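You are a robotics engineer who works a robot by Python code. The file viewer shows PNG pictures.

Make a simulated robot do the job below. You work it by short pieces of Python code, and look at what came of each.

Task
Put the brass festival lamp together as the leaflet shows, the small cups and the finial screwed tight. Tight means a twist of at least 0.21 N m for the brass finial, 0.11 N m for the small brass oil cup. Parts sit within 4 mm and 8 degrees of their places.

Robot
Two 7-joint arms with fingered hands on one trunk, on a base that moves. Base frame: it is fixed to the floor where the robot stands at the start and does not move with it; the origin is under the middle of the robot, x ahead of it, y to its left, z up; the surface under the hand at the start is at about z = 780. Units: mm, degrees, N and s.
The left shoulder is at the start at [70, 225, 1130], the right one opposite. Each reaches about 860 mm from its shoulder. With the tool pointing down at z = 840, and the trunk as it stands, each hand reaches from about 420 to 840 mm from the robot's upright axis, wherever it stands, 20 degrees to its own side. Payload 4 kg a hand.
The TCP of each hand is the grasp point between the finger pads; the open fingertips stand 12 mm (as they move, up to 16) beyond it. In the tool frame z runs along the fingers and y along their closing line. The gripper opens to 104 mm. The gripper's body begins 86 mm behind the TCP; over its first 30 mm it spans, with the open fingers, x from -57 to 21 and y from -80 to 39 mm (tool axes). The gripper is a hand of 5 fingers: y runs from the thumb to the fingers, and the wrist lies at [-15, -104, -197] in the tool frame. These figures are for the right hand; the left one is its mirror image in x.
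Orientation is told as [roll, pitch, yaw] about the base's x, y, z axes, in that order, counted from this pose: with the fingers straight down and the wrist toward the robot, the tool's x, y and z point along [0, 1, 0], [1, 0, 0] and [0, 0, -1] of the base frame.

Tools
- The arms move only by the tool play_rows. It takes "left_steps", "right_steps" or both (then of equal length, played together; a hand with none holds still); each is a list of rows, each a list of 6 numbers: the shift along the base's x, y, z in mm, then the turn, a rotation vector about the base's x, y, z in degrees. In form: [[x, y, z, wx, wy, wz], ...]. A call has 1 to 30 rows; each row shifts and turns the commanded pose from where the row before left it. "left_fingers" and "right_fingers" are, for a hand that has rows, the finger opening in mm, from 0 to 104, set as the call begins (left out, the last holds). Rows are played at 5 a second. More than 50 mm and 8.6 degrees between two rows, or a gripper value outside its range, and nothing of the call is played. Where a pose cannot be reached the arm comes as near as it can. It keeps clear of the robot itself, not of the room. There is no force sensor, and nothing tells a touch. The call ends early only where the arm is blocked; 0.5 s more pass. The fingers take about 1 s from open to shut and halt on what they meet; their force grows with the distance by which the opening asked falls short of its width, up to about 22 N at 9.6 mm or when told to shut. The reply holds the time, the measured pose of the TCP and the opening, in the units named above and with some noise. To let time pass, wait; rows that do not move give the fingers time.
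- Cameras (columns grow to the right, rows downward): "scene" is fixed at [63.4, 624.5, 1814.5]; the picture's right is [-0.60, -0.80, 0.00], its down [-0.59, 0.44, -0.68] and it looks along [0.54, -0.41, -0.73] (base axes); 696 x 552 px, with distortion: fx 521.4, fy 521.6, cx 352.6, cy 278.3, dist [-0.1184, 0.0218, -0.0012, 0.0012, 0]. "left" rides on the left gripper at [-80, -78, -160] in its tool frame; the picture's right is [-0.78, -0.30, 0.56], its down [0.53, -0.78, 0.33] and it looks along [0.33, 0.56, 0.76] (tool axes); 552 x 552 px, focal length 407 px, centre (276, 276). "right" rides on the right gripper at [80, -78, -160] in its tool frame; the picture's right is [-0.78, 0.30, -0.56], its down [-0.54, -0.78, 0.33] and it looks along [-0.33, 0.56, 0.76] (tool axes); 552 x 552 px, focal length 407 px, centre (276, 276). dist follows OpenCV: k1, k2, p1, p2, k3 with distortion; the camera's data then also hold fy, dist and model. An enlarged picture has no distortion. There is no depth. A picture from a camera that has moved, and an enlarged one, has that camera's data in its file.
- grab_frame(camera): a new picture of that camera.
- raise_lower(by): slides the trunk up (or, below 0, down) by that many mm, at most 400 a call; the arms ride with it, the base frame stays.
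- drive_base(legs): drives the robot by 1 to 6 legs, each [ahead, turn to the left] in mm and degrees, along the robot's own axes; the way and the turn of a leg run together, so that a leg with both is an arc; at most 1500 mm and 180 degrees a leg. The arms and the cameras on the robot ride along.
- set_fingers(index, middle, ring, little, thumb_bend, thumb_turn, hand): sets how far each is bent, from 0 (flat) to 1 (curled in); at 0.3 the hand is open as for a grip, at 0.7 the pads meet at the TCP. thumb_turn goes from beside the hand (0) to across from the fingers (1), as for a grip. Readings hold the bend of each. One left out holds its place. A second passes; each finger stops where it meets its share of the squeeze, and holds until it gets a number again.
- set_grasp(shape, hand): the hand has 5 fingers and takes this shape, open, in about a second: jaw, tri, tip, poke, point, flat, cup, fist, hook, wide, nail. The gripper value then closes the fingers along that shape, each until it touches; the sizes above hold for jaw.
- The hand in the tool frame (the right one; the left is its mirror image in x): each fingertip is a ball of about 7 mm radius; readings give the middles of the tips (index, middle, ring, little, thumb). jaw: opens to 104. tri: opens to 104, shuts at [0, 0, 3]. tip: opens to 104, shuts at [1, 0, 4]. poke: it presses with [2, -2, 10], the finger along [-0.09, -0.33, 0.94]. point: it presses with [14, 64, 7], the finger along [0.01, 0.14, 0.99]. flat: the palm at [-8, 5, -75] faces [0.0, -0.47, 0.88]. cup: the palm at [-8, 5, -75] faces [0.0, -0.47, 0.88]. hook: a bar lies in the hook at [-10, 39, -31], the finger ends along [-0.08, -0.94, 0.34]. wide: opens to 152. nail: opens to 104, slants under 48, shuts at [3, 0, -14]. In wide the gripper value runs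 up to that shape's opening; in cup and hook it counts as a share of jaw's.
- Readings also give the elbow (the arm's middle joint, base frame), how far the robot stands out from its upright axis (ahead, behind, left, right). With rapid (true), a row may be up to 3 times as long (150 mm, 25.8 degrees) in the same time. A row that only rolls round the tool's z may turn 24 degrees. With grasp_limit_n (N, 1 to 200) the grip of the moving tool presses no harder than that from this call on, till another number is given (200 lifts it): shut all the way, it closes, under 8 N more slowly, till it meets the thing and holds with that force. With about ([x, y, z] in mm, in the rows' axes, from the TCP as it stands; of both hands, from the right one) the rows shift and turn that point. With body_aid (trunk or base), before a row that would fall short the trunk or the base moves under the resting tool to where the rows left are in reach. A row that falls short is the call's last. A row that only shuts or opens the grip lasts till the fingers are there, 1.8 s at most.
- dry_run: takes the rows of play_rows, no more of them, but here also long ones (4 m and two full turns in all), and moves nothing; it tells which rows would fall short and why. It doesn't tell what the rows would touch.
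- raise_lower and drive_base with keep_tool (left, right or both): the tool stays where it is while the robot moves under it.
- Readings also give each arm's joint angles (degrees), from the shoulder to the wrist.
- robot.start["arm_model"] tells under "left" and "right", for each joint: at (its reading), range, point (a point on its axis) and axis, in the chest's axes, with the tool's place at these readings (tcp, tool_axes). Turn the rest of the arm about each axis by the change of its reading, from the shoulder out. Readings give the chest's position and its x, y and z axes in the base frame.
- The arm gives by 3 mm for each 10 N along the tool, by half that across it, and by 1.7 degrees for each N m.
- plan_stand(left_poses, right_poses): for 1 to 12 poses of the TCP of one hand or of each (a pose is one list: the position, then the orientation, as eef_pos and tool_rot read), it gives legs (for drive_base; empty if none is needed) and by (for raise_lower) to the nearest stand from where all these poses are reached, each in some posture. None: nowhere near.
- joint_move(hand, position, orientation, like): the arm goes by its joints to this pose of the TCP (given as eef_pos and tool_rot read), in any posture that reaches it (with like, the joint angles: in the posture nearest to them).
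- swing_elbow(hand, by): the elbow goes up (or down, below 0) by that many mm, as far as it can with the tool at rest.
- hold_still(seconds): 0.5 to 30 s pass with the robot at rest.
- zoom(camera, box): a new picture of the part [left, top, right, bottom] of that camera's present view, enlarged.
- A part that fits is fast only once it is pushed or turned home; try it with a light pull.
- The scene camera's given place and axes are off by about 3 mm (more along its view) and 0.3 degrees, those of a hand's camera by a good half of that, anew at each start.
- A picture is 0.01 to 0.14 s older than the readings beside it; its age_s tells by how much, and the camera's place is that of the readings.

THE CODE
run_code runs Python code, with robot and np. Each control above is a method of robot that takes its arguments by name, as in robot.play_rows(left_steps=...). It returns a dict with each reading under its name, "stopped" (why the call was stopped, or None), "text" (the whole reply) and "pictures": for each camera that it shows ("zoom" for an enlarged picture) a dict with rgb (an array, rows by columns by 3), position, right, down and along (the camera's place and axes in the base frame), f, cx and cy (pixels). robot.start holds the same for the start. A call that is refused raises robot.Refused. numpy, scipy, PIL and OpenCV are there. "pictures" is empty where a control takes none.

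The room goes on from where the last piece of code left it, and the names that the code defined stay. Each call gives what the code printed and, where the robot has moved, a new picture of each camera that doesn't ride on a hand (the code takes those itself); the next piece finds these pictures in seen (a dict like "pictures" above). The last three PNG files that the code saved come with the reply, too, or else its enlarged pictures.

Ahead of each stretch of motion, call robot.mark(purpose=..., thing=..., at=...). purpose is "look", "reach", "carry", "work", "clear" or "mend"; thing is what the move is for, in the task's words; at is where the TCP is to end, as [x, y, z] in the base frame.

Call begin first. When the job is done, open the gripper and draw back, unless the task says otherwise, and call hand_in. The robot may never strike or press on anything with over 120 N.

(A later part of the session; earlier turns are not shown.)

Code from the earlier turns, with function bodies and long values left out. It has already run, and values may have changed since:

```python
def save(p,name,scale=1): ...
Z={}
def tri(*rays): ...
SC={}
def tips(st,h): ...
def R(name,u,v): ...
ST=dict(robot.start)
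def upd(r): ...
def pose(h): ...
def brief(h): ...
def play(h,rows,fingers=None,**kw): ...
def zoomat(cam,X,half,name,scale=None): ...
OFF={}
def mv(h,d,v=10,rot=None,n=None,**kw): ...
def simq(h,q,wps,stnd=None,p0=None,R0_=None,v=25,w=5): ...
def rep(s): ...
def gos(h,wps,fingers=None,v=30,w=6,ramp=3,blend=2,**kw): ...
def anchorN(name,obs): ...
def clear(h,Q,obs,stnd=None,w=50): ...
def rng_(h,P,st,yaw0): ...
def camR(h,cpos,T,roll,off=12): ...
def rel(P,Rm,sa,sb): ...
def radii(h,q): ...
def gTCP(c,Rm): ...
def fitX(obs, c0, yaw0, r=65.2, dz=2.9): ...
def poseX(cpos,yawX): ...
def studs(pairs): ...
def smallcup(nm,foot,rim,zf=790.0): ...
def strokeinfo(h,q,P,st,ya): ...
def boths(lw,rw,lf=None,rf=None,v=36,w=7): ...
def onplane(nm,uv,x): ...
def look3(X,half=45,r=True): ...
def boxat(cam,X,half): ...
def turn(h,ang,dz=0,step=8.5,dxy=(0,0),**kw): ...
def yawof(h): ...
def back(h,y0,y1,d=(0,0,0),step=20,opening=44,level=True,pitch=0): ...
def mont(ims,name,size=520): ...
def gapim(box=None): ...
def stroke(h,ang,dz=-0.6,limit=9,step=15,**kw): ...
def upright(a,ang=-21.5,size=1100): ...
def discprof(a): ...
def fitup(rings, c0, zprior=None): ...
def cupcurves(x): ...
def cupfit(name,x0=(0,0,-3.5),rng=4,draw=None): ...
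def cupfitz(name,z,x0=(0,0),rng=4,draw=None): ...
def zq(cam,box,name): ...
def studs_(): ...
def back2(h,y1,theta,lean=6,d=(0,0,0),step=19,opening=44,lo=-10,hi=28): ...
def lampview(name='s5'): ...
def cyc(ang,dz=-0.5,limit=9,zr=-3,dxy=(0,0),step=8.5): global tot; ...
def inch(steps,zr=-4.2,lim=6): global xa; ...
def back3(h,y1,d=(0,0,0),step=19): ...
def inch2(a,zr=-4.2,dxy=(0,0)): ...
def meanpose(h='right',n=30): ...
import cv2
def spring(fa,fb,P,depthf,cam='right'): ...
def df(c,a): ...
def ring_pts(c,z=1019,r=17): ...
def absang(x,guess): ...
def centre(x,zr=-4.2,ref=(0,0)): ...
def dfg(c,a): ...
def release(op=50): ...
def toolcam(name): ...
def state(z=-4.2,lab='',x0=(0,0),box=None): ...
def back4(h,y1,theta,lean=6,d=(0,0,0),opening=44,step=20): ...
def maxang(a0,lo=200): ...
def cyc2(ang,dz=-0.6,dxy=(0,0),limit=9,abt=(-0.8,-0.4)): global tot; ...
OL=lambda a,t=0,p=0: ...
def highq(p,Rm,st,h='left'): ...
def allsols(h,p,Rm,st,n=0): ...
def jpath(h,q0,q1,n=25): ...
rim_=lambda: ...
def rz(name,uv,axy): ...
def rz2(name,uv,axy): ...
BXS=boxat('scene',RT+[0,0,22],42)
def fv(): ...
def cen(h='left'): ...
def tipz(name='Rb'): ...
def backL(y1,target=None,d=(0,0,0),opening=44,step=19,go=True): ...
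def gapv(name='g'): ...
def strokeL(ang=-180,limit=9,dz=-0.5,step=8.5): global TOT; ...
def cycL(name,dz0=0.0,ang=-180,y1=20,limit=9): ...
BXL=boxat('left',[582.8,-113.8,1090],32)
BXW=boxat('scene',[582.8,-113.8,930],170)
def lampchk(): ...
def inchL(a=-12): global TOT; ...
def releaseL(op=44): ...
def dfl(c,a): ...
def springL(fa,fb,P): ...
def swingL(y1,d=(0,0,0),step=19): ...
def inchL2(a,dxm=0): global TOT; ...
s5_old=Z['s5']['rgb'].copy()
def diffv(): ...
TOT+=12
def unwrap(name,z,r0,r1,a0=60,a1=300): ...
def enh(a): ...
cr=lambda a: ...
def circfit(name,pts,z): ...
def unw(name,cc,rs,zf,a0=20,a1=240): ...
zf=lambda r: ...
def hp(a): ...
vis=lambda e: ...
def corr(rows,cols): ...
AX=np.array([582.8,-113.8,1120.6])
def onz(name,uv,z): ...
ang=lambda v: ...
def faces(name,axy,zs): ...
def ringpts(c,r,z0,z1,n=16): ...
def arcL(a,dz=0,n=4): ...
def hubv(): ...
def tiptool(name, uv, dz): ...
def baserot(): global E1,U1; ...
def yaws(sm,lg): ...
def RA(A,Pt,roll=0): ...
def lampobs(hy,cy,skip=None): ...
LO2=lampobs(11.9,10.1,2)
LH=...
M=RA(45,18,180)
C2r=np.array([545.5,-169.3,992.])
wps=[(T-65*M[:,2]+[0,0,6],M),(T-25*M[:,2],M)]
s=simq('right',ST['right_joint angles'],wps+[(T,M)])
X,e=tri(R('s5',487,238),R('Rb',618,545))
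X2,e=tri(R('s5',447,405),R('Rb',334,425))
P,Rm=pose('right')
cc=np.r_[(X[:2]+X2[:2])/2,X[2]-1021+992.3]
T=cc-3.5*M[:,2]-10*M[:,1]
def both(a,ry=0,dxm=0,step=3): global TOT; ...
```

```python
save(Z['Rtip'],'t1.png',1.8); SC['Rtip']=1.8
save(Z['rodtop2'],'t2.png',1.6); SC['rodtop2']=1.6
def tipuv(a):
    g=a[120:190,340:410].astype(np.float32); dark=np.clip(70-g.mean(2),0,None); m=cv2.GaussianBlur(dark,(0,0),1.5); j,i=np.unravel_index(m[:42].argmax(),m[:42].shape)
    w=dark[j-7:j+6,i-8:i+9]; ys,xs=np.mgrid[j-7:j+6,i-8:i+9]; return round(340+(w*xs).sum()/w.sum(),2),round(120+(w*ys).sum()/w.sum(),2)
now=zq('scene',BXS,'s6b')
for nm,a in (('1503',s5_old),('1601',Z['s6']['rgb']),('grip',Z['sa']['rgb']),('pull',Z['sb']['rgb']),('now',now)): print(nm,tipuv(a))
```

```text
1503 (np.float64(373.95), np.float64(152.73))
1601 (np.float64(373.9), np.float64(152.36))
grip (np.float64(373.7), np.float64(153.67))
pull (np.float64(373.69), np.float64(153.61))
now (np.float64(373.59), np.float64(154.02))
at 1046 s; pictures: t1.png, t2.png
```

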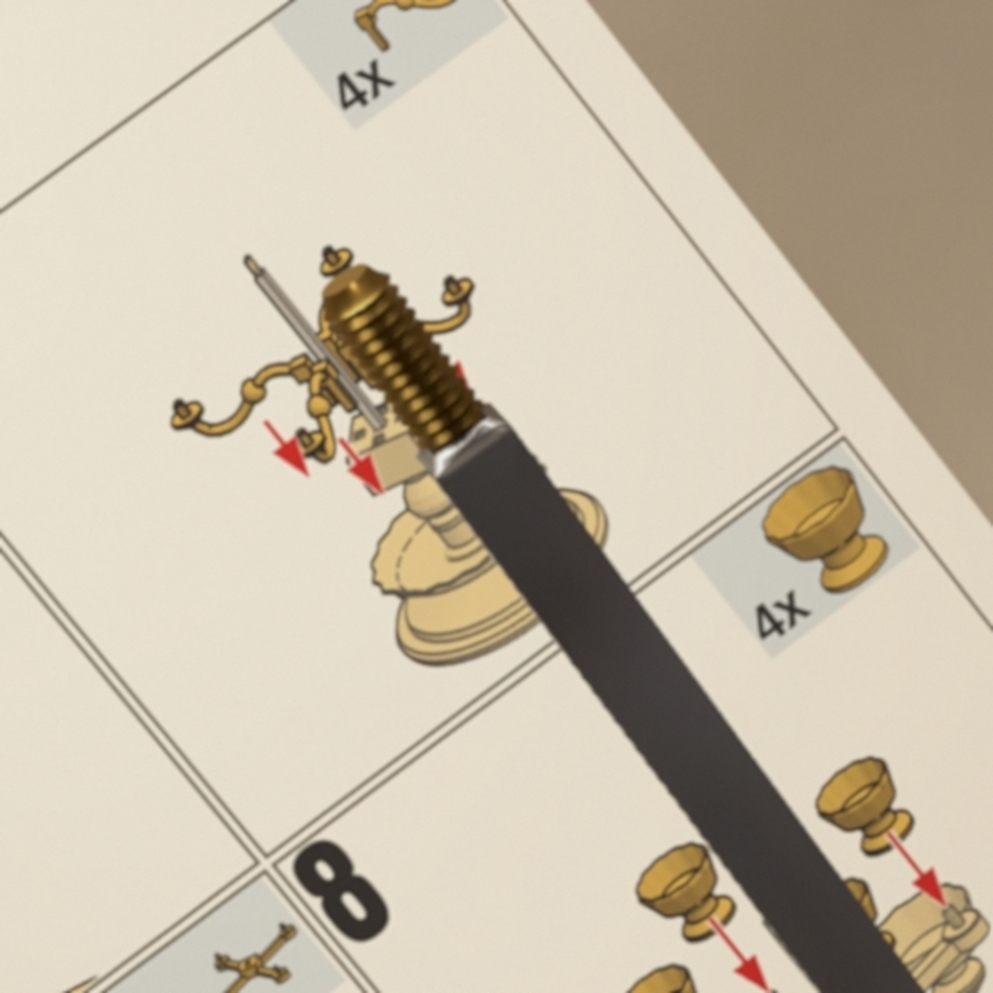

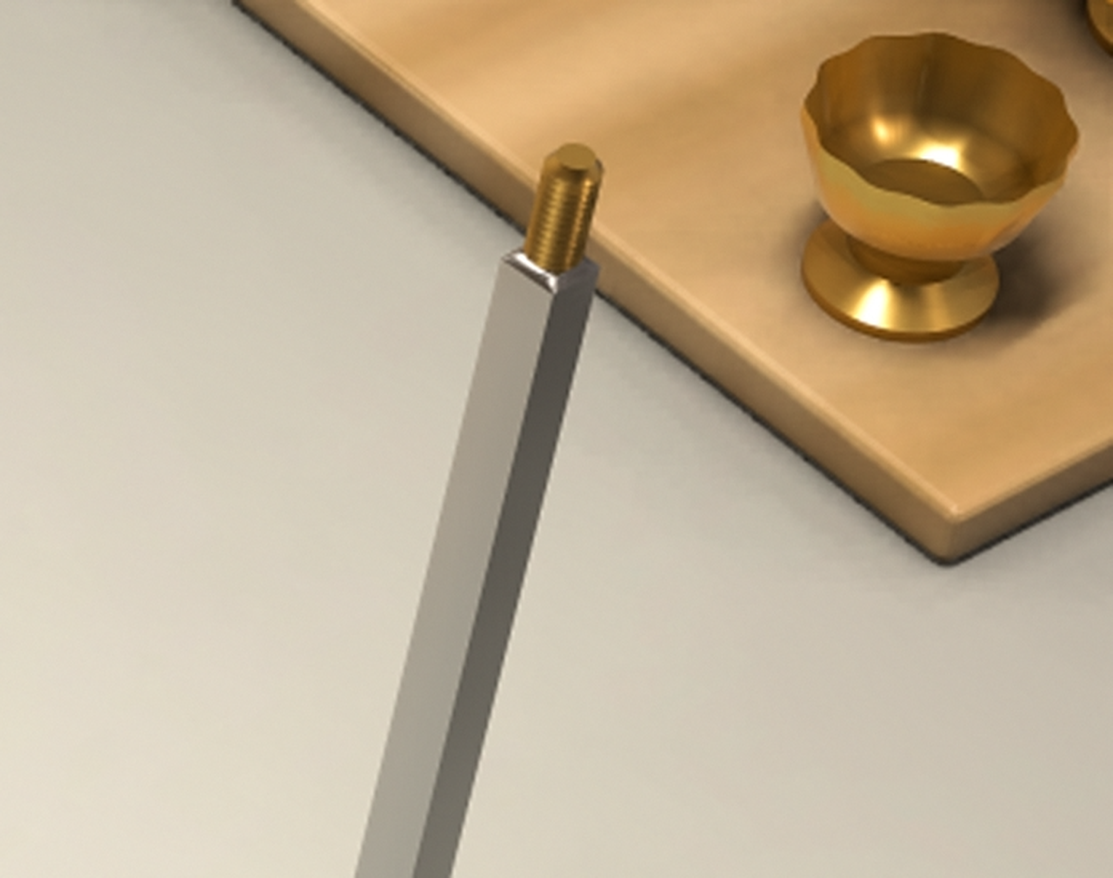

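```python
import inspect
robot.mark(purpose='work',thing='brass finial',at=[583,-114,1088])
l0=zq('left',BXL,'La').copy()
r=releaseL(44)
l1=zq('left',BXL,'Lb').copy()
mont([l0,l1],'m',700)
print(TOT)
zoomat('scene',[582.8,-113.8,975],135,'sn',1.7)
```

```text
left t 1047.4 [586.0, -113.6, 1089.0] [0.1, 0.1, -148.2] w 44.1 q [101.3, 17.8, -82.9, 62.5, 129.6, -90.7, -66.9] el [593.7, 215.6, 1207.2]
yaw spring -0.7
461 shift [-0.54  1.58  0.74] turn [-0.08  0.11 -0.61] sd [0.03 0.04 0.04 0.   0.   0.  ] res 0.021
1645
at 1047 s; pictures: scene, fa.png, m.png, sn.png
```

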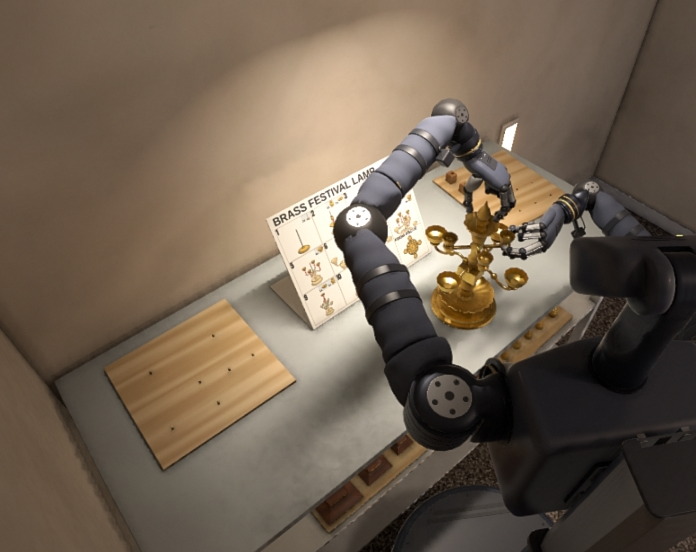

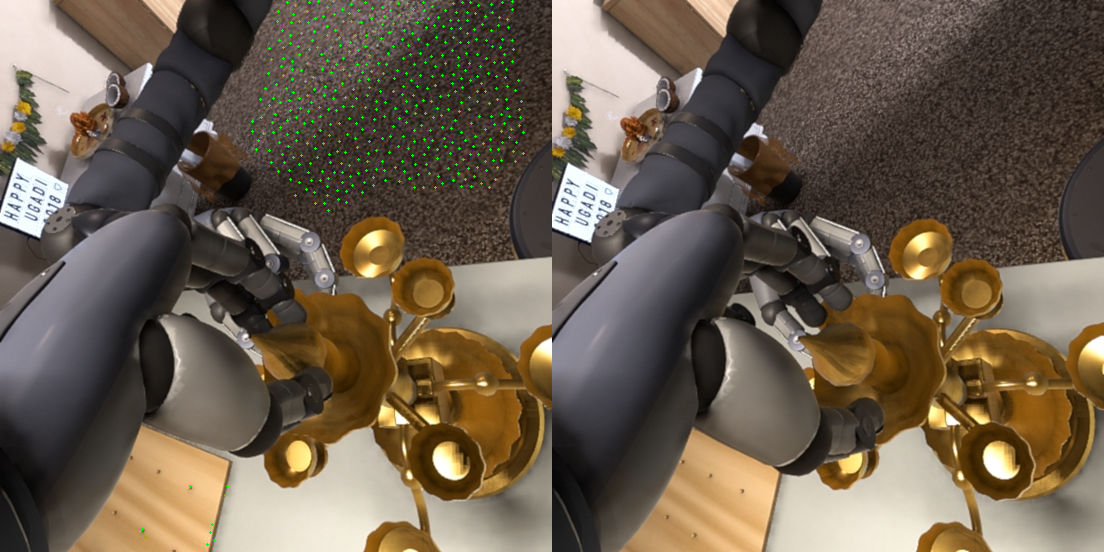

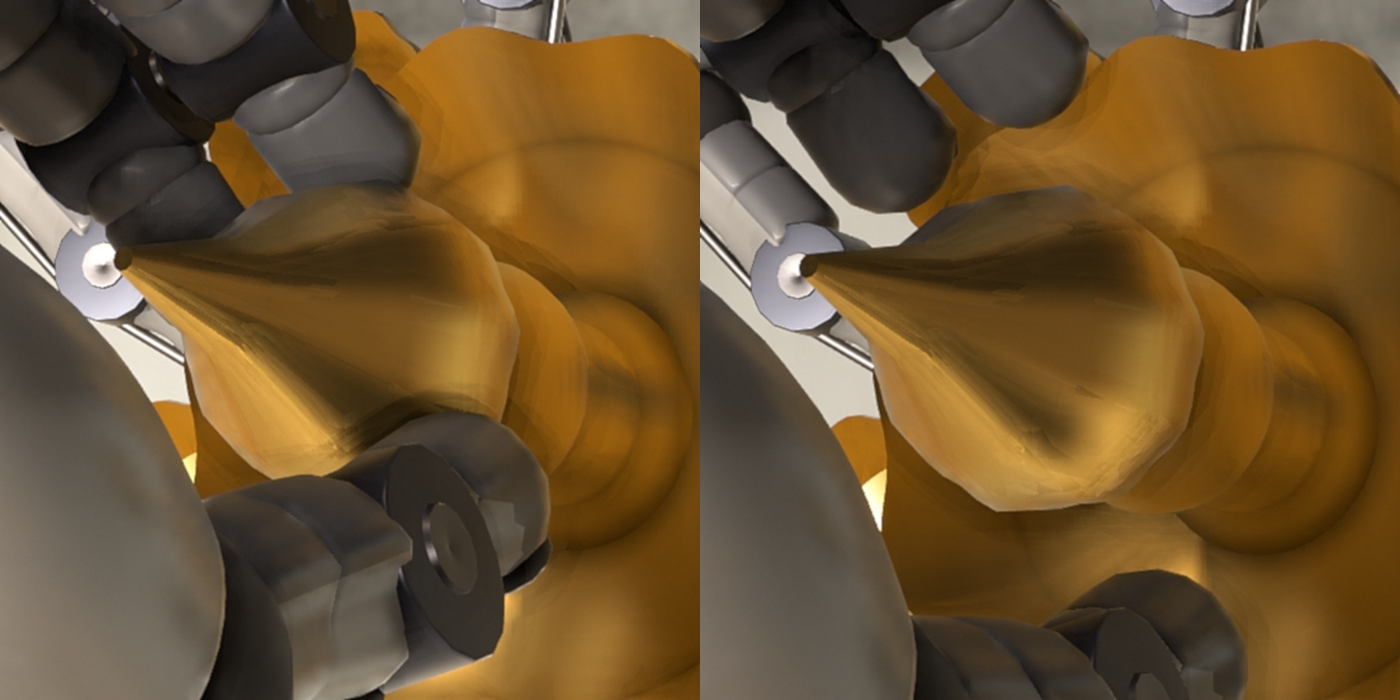

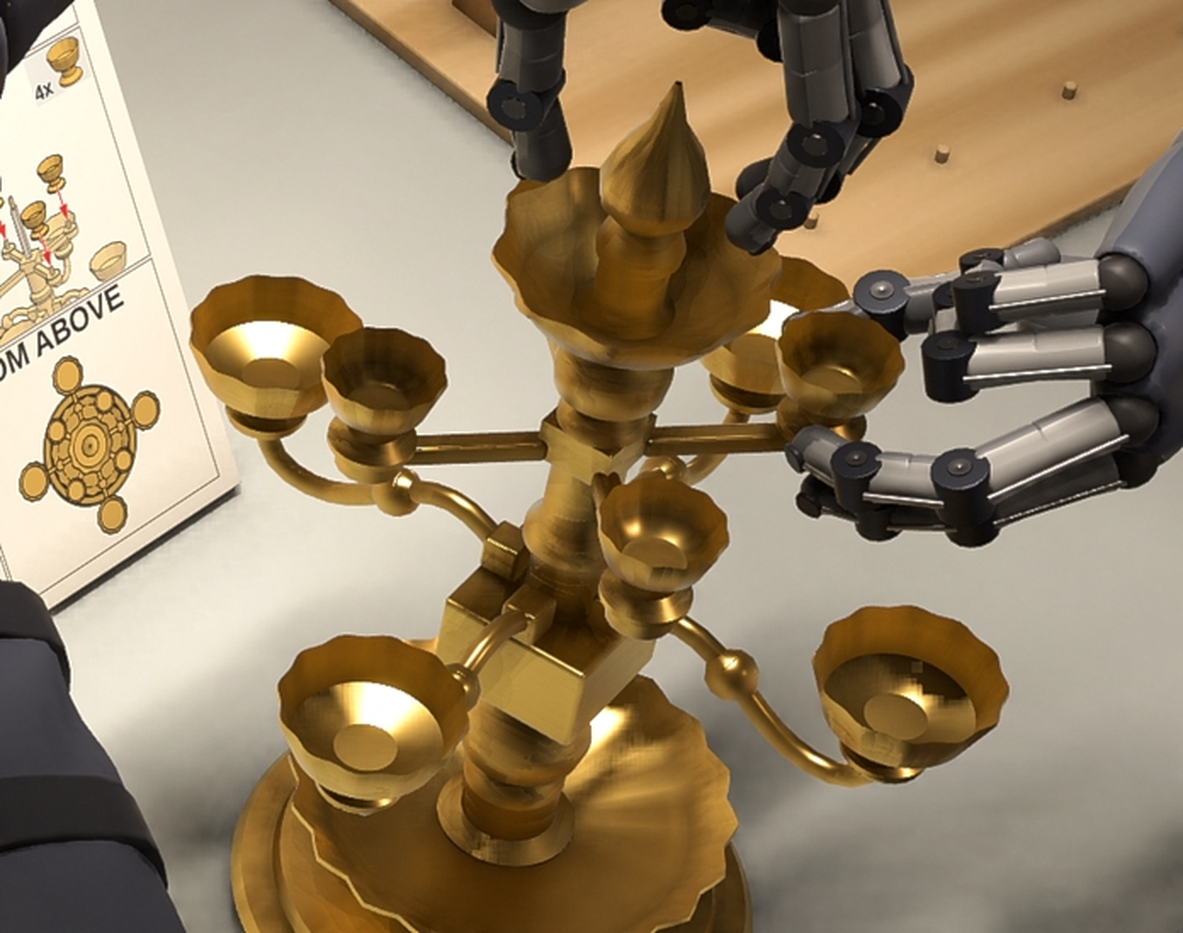

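```python
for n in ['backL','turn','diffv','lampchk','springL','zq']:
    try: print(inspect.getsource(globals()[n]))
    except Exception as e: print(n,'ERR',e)
anchorN('sn',[((679,84),AX if len(np.shape(AX)) else AX)])
print(AX)
yaws([(381,395),(655,553),(835,383)],[(269,375),(364,745),(895,716)])
baserot()
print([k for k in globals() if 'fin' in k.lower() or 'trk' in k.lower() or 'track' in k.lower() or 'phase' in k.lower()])
```

```text
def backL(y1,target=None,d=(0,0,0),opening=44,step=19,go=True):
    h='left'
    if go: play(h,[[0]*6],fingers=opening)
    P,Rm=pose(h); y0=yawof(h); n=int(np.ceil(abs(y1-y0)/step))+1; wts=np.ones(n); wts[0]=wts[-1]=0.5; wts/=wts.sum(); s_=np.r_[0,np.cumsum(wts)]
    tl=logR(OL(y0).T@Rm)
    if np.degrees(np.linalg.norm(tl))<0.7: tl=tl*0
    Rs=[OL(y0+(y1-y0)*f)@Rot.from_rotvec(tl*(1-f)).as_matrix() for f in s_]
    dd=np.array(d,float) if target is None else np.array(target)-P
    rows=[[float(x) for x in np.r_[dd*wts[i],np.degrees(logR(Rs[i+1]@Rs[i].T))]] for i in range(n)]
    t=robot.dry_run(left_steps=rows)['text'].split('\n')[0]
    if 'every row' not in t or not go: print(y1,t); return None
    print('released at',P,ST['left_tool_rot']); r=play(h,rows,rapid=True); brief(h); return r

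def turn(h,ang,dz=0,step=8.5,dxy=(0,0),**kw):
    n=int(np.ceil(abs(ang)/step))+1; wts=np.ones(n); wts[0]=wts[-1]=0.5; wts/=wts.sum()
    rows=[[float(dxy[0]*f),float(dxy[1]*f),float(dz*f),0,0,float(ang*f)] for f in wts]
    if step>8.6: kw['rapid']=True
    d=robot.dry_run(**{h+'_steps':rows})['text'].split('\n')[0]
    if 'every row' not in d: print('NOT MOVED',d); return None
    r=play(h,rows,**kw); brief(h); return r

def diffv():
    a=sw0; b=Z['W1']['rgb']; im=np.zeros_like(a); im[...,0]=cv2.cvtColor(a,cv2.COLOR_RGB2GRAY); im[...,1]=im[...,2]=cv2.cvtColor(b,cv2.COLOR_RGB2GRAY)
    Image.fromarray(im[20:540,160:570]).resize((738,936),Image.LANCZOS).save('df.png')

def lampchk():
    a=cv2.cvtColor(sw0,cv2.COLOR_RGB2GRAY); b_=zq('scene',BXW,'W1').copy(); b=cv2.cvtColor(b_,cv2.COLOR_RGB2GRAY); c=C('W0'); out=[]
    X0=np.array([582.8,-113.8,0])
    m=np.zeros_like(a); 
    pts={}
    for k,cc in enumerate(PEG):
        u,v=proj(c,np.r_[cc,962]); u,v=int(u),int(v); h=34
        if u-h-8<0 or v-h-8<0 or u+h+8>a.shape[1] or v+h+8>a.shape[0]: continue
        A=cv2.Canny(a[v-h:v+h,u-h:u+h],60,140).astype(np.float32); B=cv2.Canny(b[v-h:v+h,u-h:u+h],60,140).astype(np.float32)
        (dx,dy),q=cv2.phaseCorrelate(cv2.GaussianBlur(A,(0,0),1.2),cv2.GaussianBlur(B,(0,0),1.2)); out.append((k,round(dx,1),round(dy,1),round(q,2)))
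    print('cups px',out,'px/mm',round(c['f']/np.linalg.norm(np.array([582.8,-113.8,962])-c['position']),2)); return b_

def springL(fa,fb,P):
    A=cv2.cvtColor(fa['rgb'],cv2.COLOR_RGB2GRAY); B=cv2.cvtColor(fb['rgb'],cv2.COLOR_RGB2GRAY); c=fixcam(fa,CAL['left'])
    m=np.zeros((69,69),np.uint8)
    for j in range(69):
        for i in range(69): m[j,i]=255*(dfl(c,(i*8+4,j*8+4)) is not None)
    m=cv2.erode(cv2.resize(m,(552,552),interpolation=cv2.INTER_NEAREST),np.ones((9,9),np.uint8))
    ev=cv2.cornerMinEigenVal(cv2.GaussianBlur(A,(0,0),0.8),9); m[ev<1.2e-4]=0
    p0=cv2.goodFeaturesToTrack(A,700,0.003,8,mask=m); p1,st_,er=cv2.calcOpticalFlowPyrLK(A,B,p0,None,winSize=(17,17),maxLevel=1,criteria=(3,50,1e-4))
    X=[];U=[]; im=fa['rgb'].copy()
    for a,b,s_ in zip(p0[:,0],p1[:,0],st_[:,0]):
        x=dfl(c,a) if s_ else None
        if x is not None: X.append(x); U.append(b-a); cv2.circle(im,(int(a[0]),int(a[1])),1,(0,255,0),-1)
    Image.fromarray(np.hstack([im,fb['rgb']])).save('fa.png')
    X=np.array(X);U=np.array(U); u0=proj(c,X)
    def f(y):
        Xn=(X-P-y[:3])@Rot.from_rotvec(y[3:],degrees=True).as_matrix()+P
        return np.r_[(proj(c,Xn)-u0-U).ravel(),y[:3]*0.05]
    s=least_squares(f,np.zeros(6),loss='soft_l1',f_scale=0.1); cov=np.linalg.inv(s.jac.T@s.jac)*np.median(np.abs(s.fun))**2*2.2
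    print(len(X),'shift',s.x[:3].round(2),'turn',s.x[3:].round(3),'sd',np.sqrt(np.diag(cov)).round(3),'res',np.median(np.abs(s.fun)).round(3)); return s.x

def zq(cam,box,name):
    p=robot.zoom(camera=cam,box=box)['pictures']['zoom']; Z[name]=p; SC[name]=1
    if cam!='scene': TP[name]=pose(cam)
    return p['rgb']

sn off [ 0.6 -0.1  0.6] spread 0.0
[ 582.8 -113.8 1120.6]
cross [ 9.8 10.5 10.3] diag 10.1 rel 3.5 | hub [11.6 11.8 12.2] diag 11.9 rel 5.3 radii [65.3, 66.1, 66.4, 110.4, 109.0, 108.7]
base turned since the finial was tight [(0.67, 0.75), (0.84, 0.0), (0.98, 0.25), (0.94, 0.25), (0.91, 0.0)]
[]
at 1047 s; pictures: bn2.png
```

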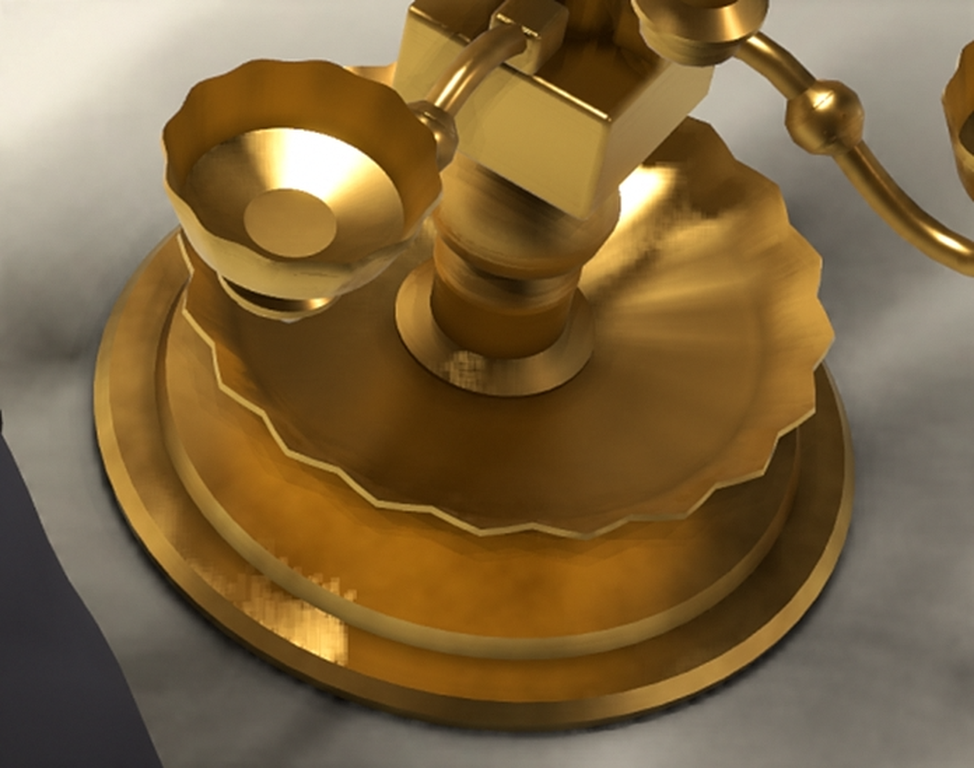

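```python
robot.mark(purpose='work',thing='brass finial',at=[584.8,-111.3,1088])
P,_=pose('left'); print(P)
swingL(-100,d=(-1.2,2.3,-0.6))
l1=zq('left',BXL,'Lc').copy(); mont([l1],'m',700)
zq('scene',BXW,'W0'); sw0=Z['W0']['rgb'].copy()
```

```text
[ 586.  -113.6 1089. ]
left t 1048.6 [584.2, -110.7, 1088.9] [0.4, -0.1, -99.9] w 44.1 q [110.2, 31.1, -93.5, 89.8, 114.0, -60.5, -11.6] el [597.6, 299.0, 1242.8]
at 1049 s; pictures: scene, m.png
```

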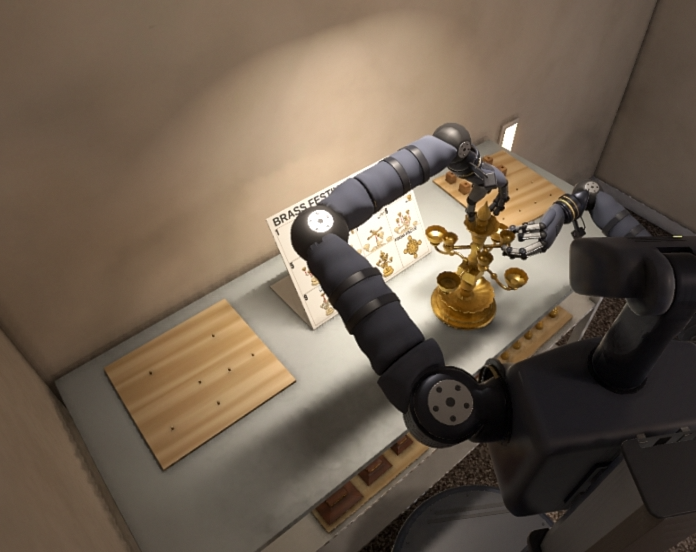

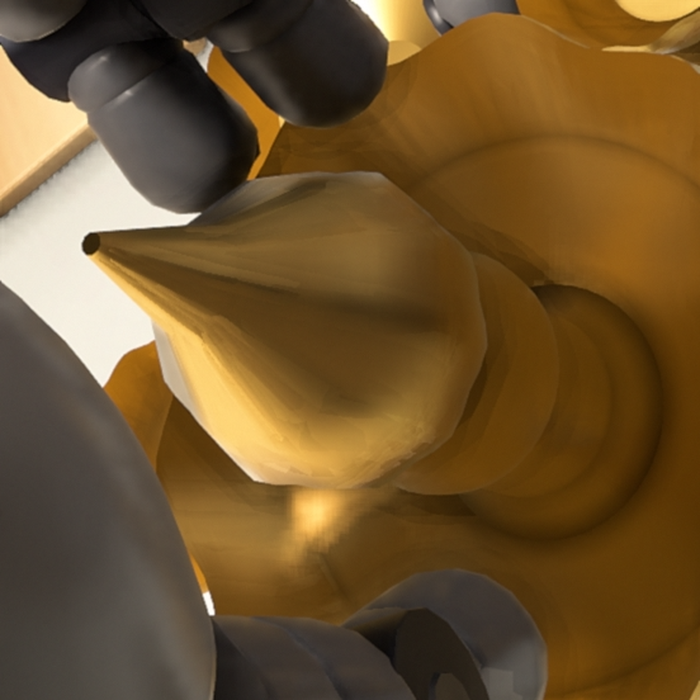

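```python
s=700/Z['Lc']['rgb'].shape[1]; SC['Lc']=1
a=onz('Lc',(91/s,243/s),1120.6); b=onz('Lc',(106/s,268/s),1120.6); d=a-b; print(s,a,b,d)
d[2]=-0.3
if np.linalg.norm(d)<4:
    play('left',[[float(d[0]/2),float(d[1]/2),float(d[2]/2),0,0,0]]*2); brief('left')
    l1=zq('left',BXL,'Lc').copy()
    play('left',[[0]*6],fingers=0,grasp_limit_n=22); brief('left'); print(cen(),ST['left_fingertips'])
    l2=zq('left',BXL,'Lb').copy(); mont([l1,l2],'m',700)
```

```text
1.2681159420289856 [ 583.57 -112.48 1120.6 ] [ 583.37 -109.72 1120.6 ] [ 0.2  -2.76  0.  ]
left t 1049.4 [583.2, -113.4, 1086.9] [0.3, 0.0, -100.1] w 44.1 q [110.0, 30.6, -93.4, 89.2, 114.0, -60.6, -11.8] el [595.7, 295.6, 1242.1]
left t 1051.1 [582.5, -113.4, 1087.3] [0.3, 0.0, -100.1] w 20.4 q [109.9, 30.6, -93.4, 89.2, 114.0, -60.5, -11.9] el [593.3, 294.0, 1240.0]
(array([0.57, 0.25]), np.float64(19.16580024658878)) [[-9.1, 16.8, 4.2], [9.7, 17.1, 4.4], [25.1, -6.9, -60.2], [36.0, -7.8, -65.4], [-0.2, -18.9, 3.2]]
at 1051 s; pictures: scene, m.png
```

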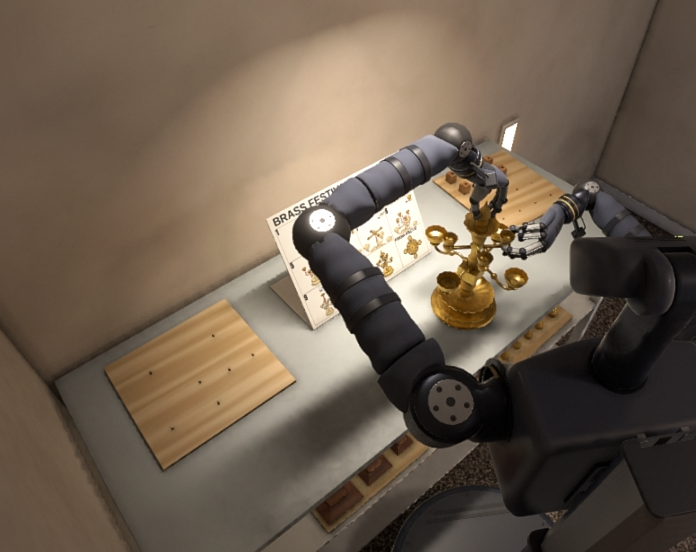

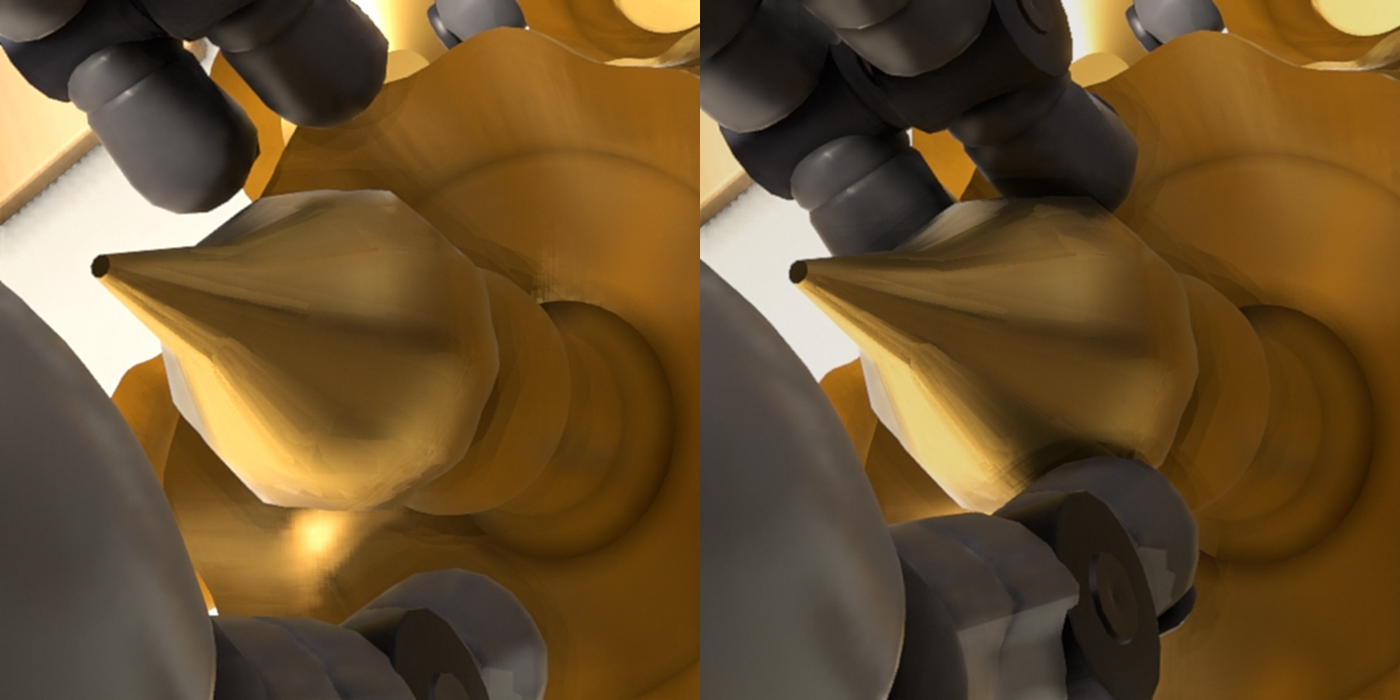

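```python
zq('scene',BXW,'W0'); sw0=Z['W0']['rgb'].copy()
BXF=None
zoomat('scene',[582.8,-113.8,1080],45,'f0',1.2)
both(-14,0,0)
zoomat('scene',[582.8,-113.8,1080],45,'f1',1.2)
mont([Z['f0']['rgb'],Z['f1']['rgb']],'m2',700)
from PIL import Image
Image.open('df.png').save('df.png'); Image.open('m.png').save('m.png')
```

```text
left t 1052.7 [585.5, -114.3, 1087.7] [0.0, -0.1, -113.4] w 19.0 q [105.6, 28.4, -88.3, 82.6, 120.0, -67.6, -29.2] el [598.6, 279.9, 1225.2]
(array([-0.08,  0.49]), np.float64(18.64112523297017)) [[-9.1, 16.8, 4.2], [10.1, 16.1, 3.7], [25.5, -3.5, -65.8], [37.9, -5.9, -70.4], [-4.6, -17.6, 3.2]] [[7.6, 27.3, 3.8], [-9.2, 28.4, 4.1]] [550.1, -175.8, 992.0]
at 1054 s; pictures: scene, m2.png, df.png, m.png
```

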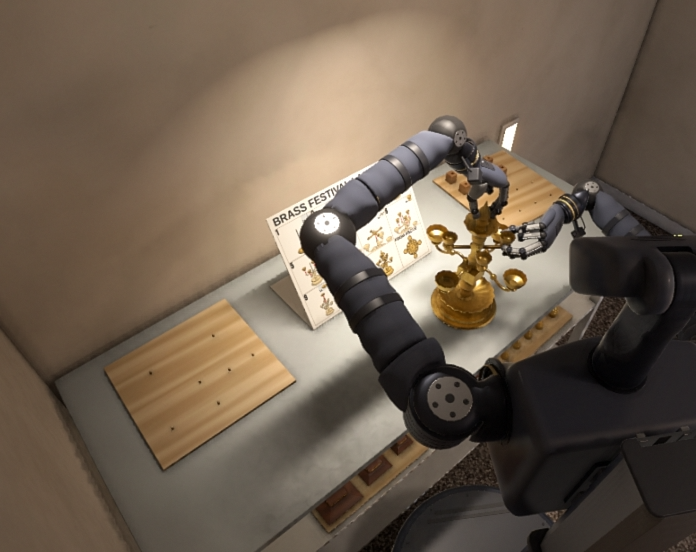

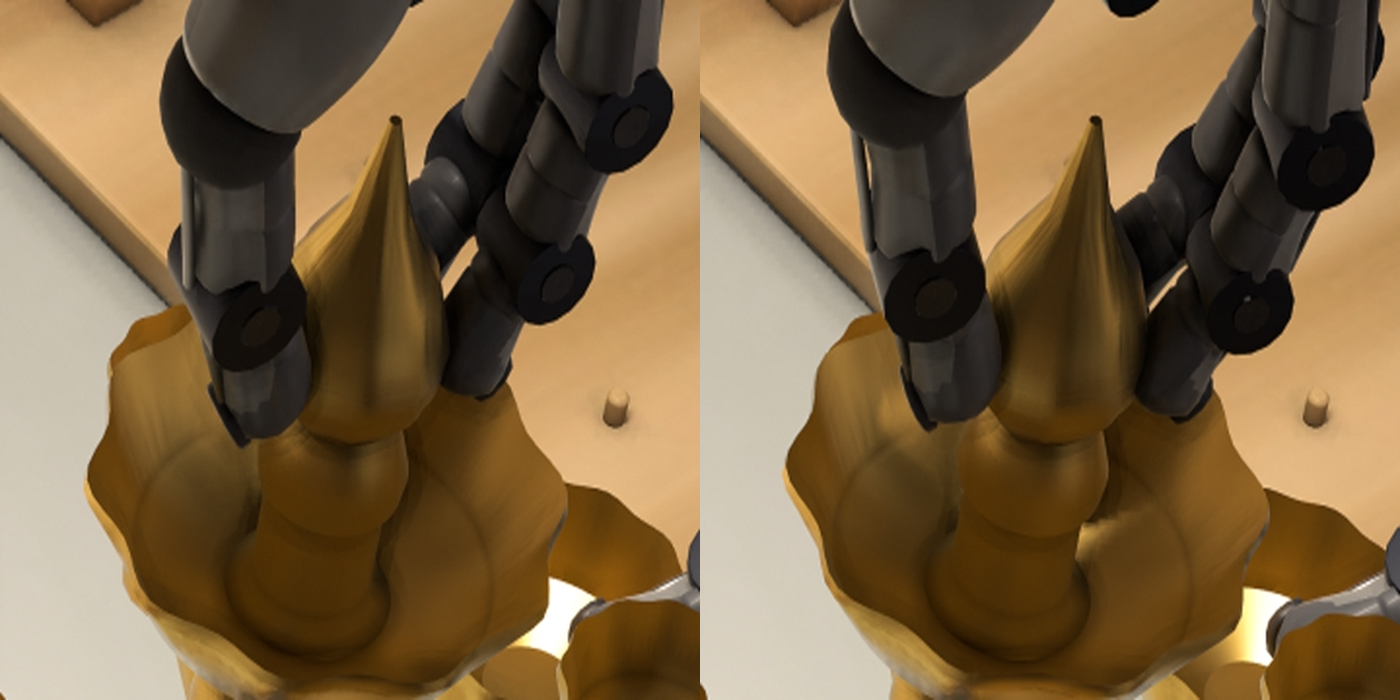

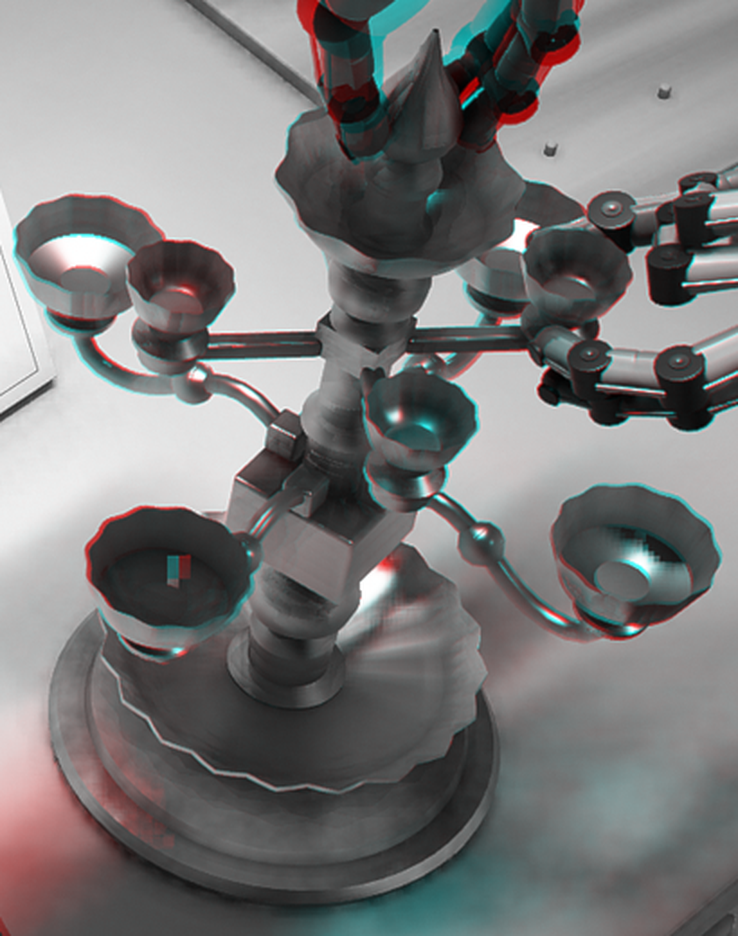

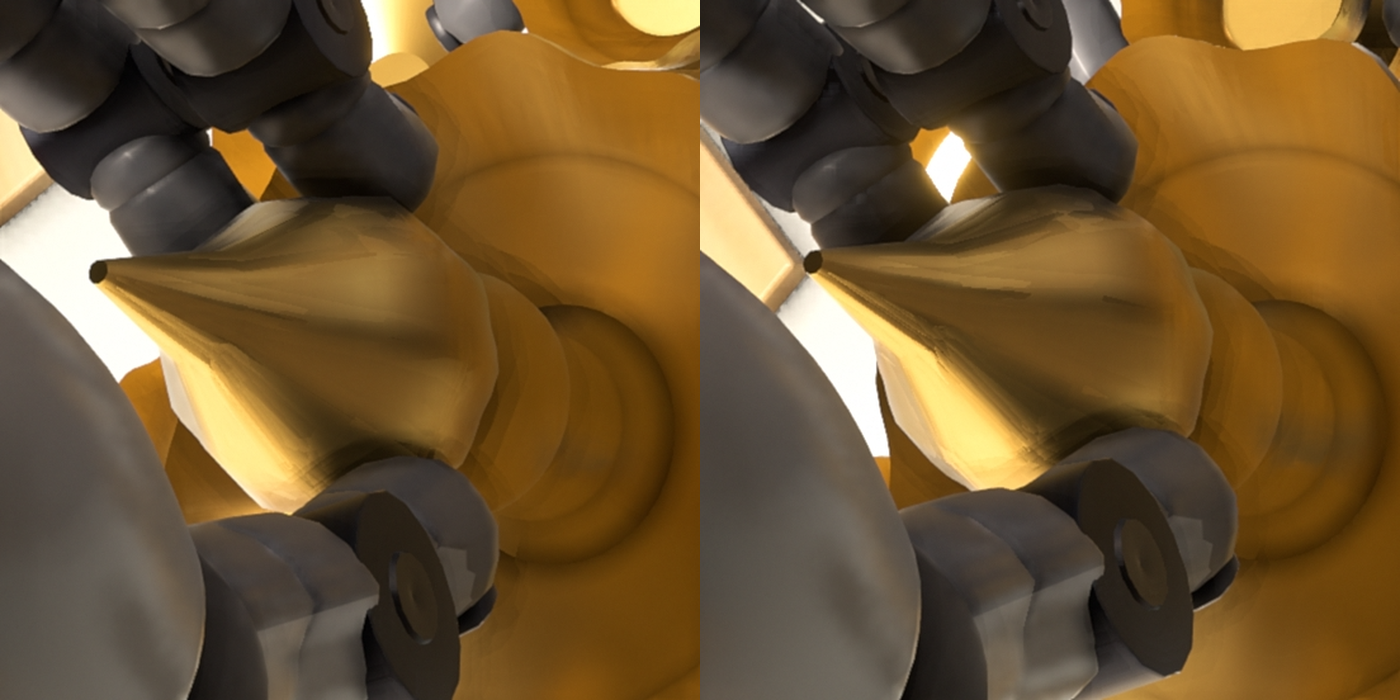

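```python
sn0=Z['sn']['rgb'].copy()
def cupshift(a,b,pts,h=30):
    A=cv2.cvtColor(a,cv2.COLOR_RGB2GRAY).astype(np.float32); B=cv2.cvtColor(b,cv2.COLOR_RGB2GRAY).astype(np.float32)
    def ed(I):
        I=cv2.GaussianBlur(np.log(I+10),(0,0),1.0); g=np.hypot(cv2.Sobel(I,cv2.CV_32F,1,0),cv2.Sobel(I,cv2.CV_32F,0,1)); return np.minimum(g,0.6)
    A=ed(A);B=ed(B); out=[]
    for (u,v,hh) in pts:
        u=int(u);v=int(v); T=A[v-hh:v+hh,u-hh:u+hh]; m=34; S=B[v-hh-m:v+hh+m,u-hh-m:u+hh+m]
        r=cv2.matchTemplate(S,T,cv2.TM_CCOEFF_NORMED); j,i=np.unravel_index(r.argmax(),r.shape)
        sub=lambda l,c,r_:0.5*(l-r_)/(l-2*c+r_)
        dx=i-m+(sub(r[j,i-1],r[j,i],r[j,i+1]) if 0<i<2*m else 0); dy=j-m+(sub(r[j-1,i],r[j,i],r[j+1,i]) if 0<j<2*m else 0)
        out.append((dx,dy,r.max()))
    return np.array(out)
SM0=np.array([(381,395),(655,553),(835,383)],float); LG0=np.array([(269,375),(364,745),(895,716)],float)
def yawnow():
    o=OFF.get('sn'); zoomat('scene',[582.8,-113.8,975],135,'sn',1.7); OFF['sn']=o
    b=Z['sn']['rgb']; k=b.shape[1]/1183
    P_=[(383,378,45),(660,530,45),(838,366,45),(262,345,60),(372,710,70),(908,680,70)]
    s=cupshift(sn0,b,[(u*k,v*k,int(h*k)) for u,v,h in P_]); print(np.round(s,2).tolist())
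    yaws([tuple(x) for x in SM0+s[:3,:2]/k],[tuple(x) for x in LG0+s[3:,:2]/k])
print(sn0.shape)
yawnow()
upd(robot.hold_still(seconds=3)); brief('left'); print(cen(),ST['left_fingertips'])
yawnow()
```

```text
(549, 696, 3)
[[-0.87, -3.92, 0.73], [-5.95, 0.19, 0.92], [1.33, 4.05, 0.9], [5.57, -4.12, 0.87], [-8.81, -4.7, 0.44], [-4.96, 5.53, 0.72]]
cross [7.3 8.  7.8] diag 7.6 rel 1.0 | hub [9.2 9.2 9.7] diag 9.4 rel 2.8 radii [65.4, 66.2, 66.5, 110.2, 109.3, 108.8]
left t 1056.6 [584.1, -113.6, 1094.8] [0.4, -0.6, -114.0] w 15.6 q [105.9, 28.4, -87.8, 82.3, 120.3, -68.0, -29.6] el [598.5, 277.5, 1225.5]
(array([1.83, 2.42]), np.float64(14.423723035164917)) [[-9.3, 11.6, 3.3], [9.4, 14.7, 4.2], [25.5, -3.5, -65.8], [37.9, -5.9, -70.4], [1.9, -12.0, 0.8]]
[[-0.79, -7.43, 0.61], [-11.01, 0.76, 0.79], [2.77, 8.14, 0.86], [9.29, -7.15, 0.85], [-14.07, -7.7, 0.42], [-8.93, 9.16, 0.68]]
cross [5.1 5.9 5.3] diag 5.2 rel -1.4 | hub [7.5 7.6 7.9] diag 7.7 rel 1.1 radii [65.1, 66.6, 66.7, 110.2, 109.6, 108.7]
at 1057 s; pictures: scene, sn.png
```

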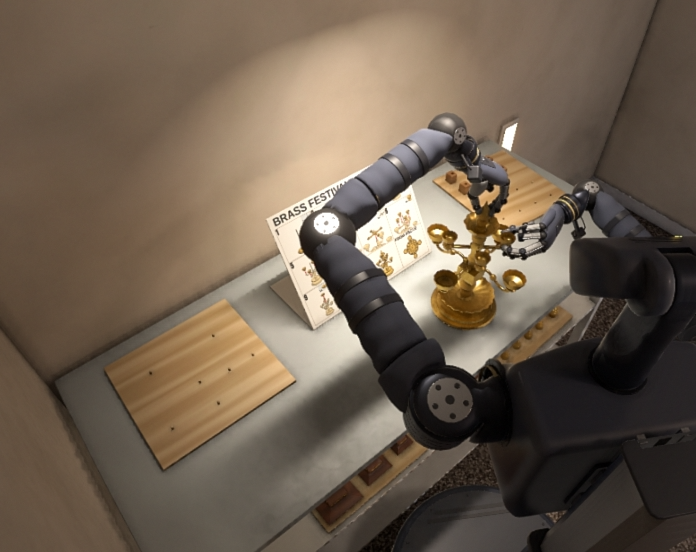

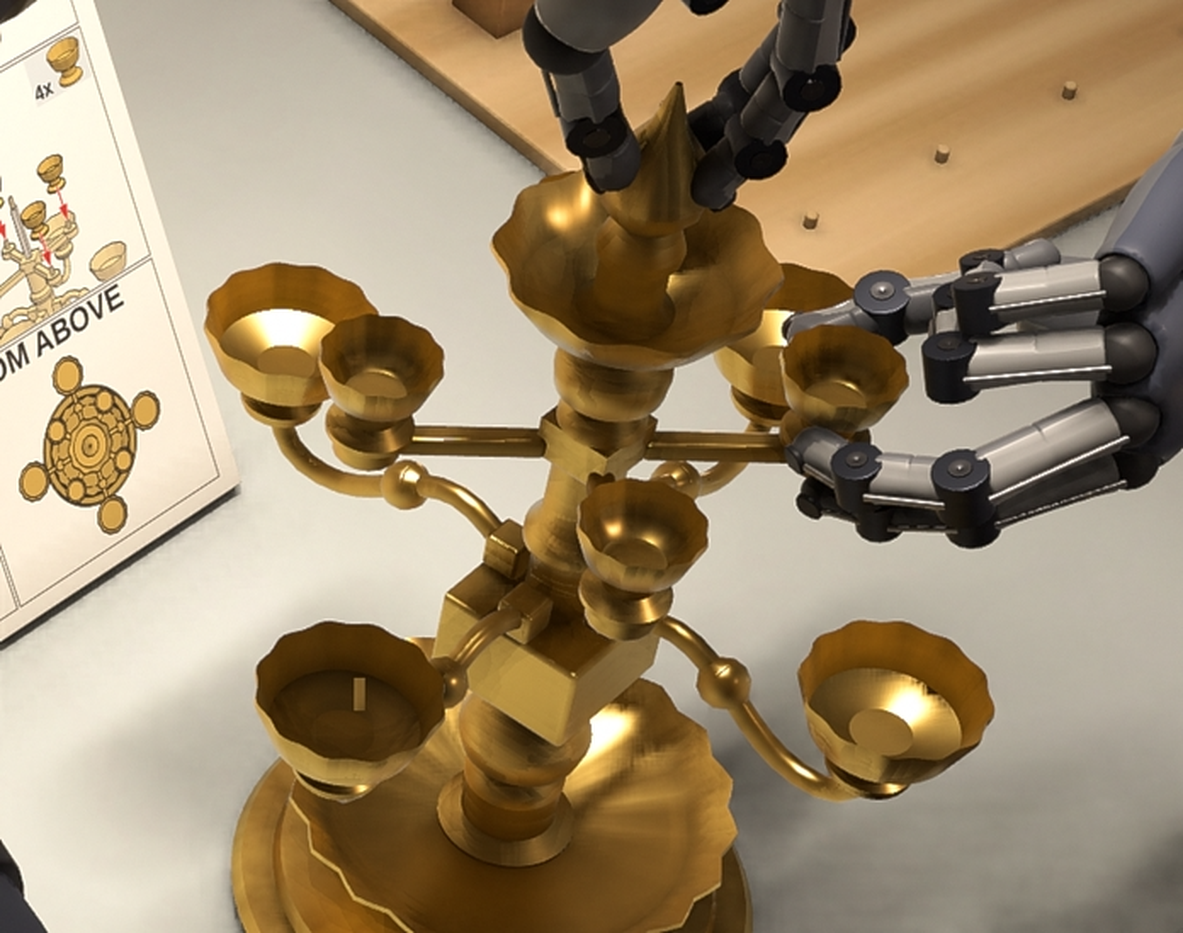

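```python
robot.mark(purpose='clear',thing='brass finial',at=[584,-114,1088])
play('left',[[0]*6],fingers=44); brief('left'); brief('right'); print(ST['right_fingertips'])
yawnow(); baserot()
l1=zq('left',BXL,'Lc').copy(); mont([l1],'m',700)
```

```text
left t 1058.0 [582.5, -113.6, 1087.1] [0.0, -0.1, -113.9] w 44.4 q [105.5, 28.3, -88.2, 82.5, 120.2, -68.0, -29.6] el [597.6, 277.3, 1223.2]
right t 1058.0 [550.5, -175.2, 992.0] [-71.9, 0.1, 135.3] w 42.3 q [59.9, 31.4, -48.9, 72.9, 132.8, -89.4, -155.1] el [188.7, -348.4, 1008.0]
[[7.9, 27.8, 4.5], [-9.2, 28.4, 4.1], [-25.0, -7.6, -55.6], [-36.1, -8.1, -62.3], [-0.2, -29.5, 2.6]]
[[-1.06, -7.07, 0.68], [-10.59, 0.13, 0.83], [2.54, 7.19, 0.83], [8.94, -6.99, 0.86], [-13.44, -7.42, 0.42], [-8.31, 8.9, 0.69]]
cross [5.3 6.1 5.9] diag 5.6 rel -1.0 | hub [7.6 7.7 8.1] diag 7.9 rel 1.3 radii [65.3, 66.2, 66.7, 110.3, 109.5, 108.8]
base turned since the finial was tight [(0.95, 0.25), (0.96, 0.0), (0.98, 0.25), (0.98, 0.25), (0.98, 0.0)]
at 1058 s; pictures: scene, sn.png, bn2.png, m.png
```

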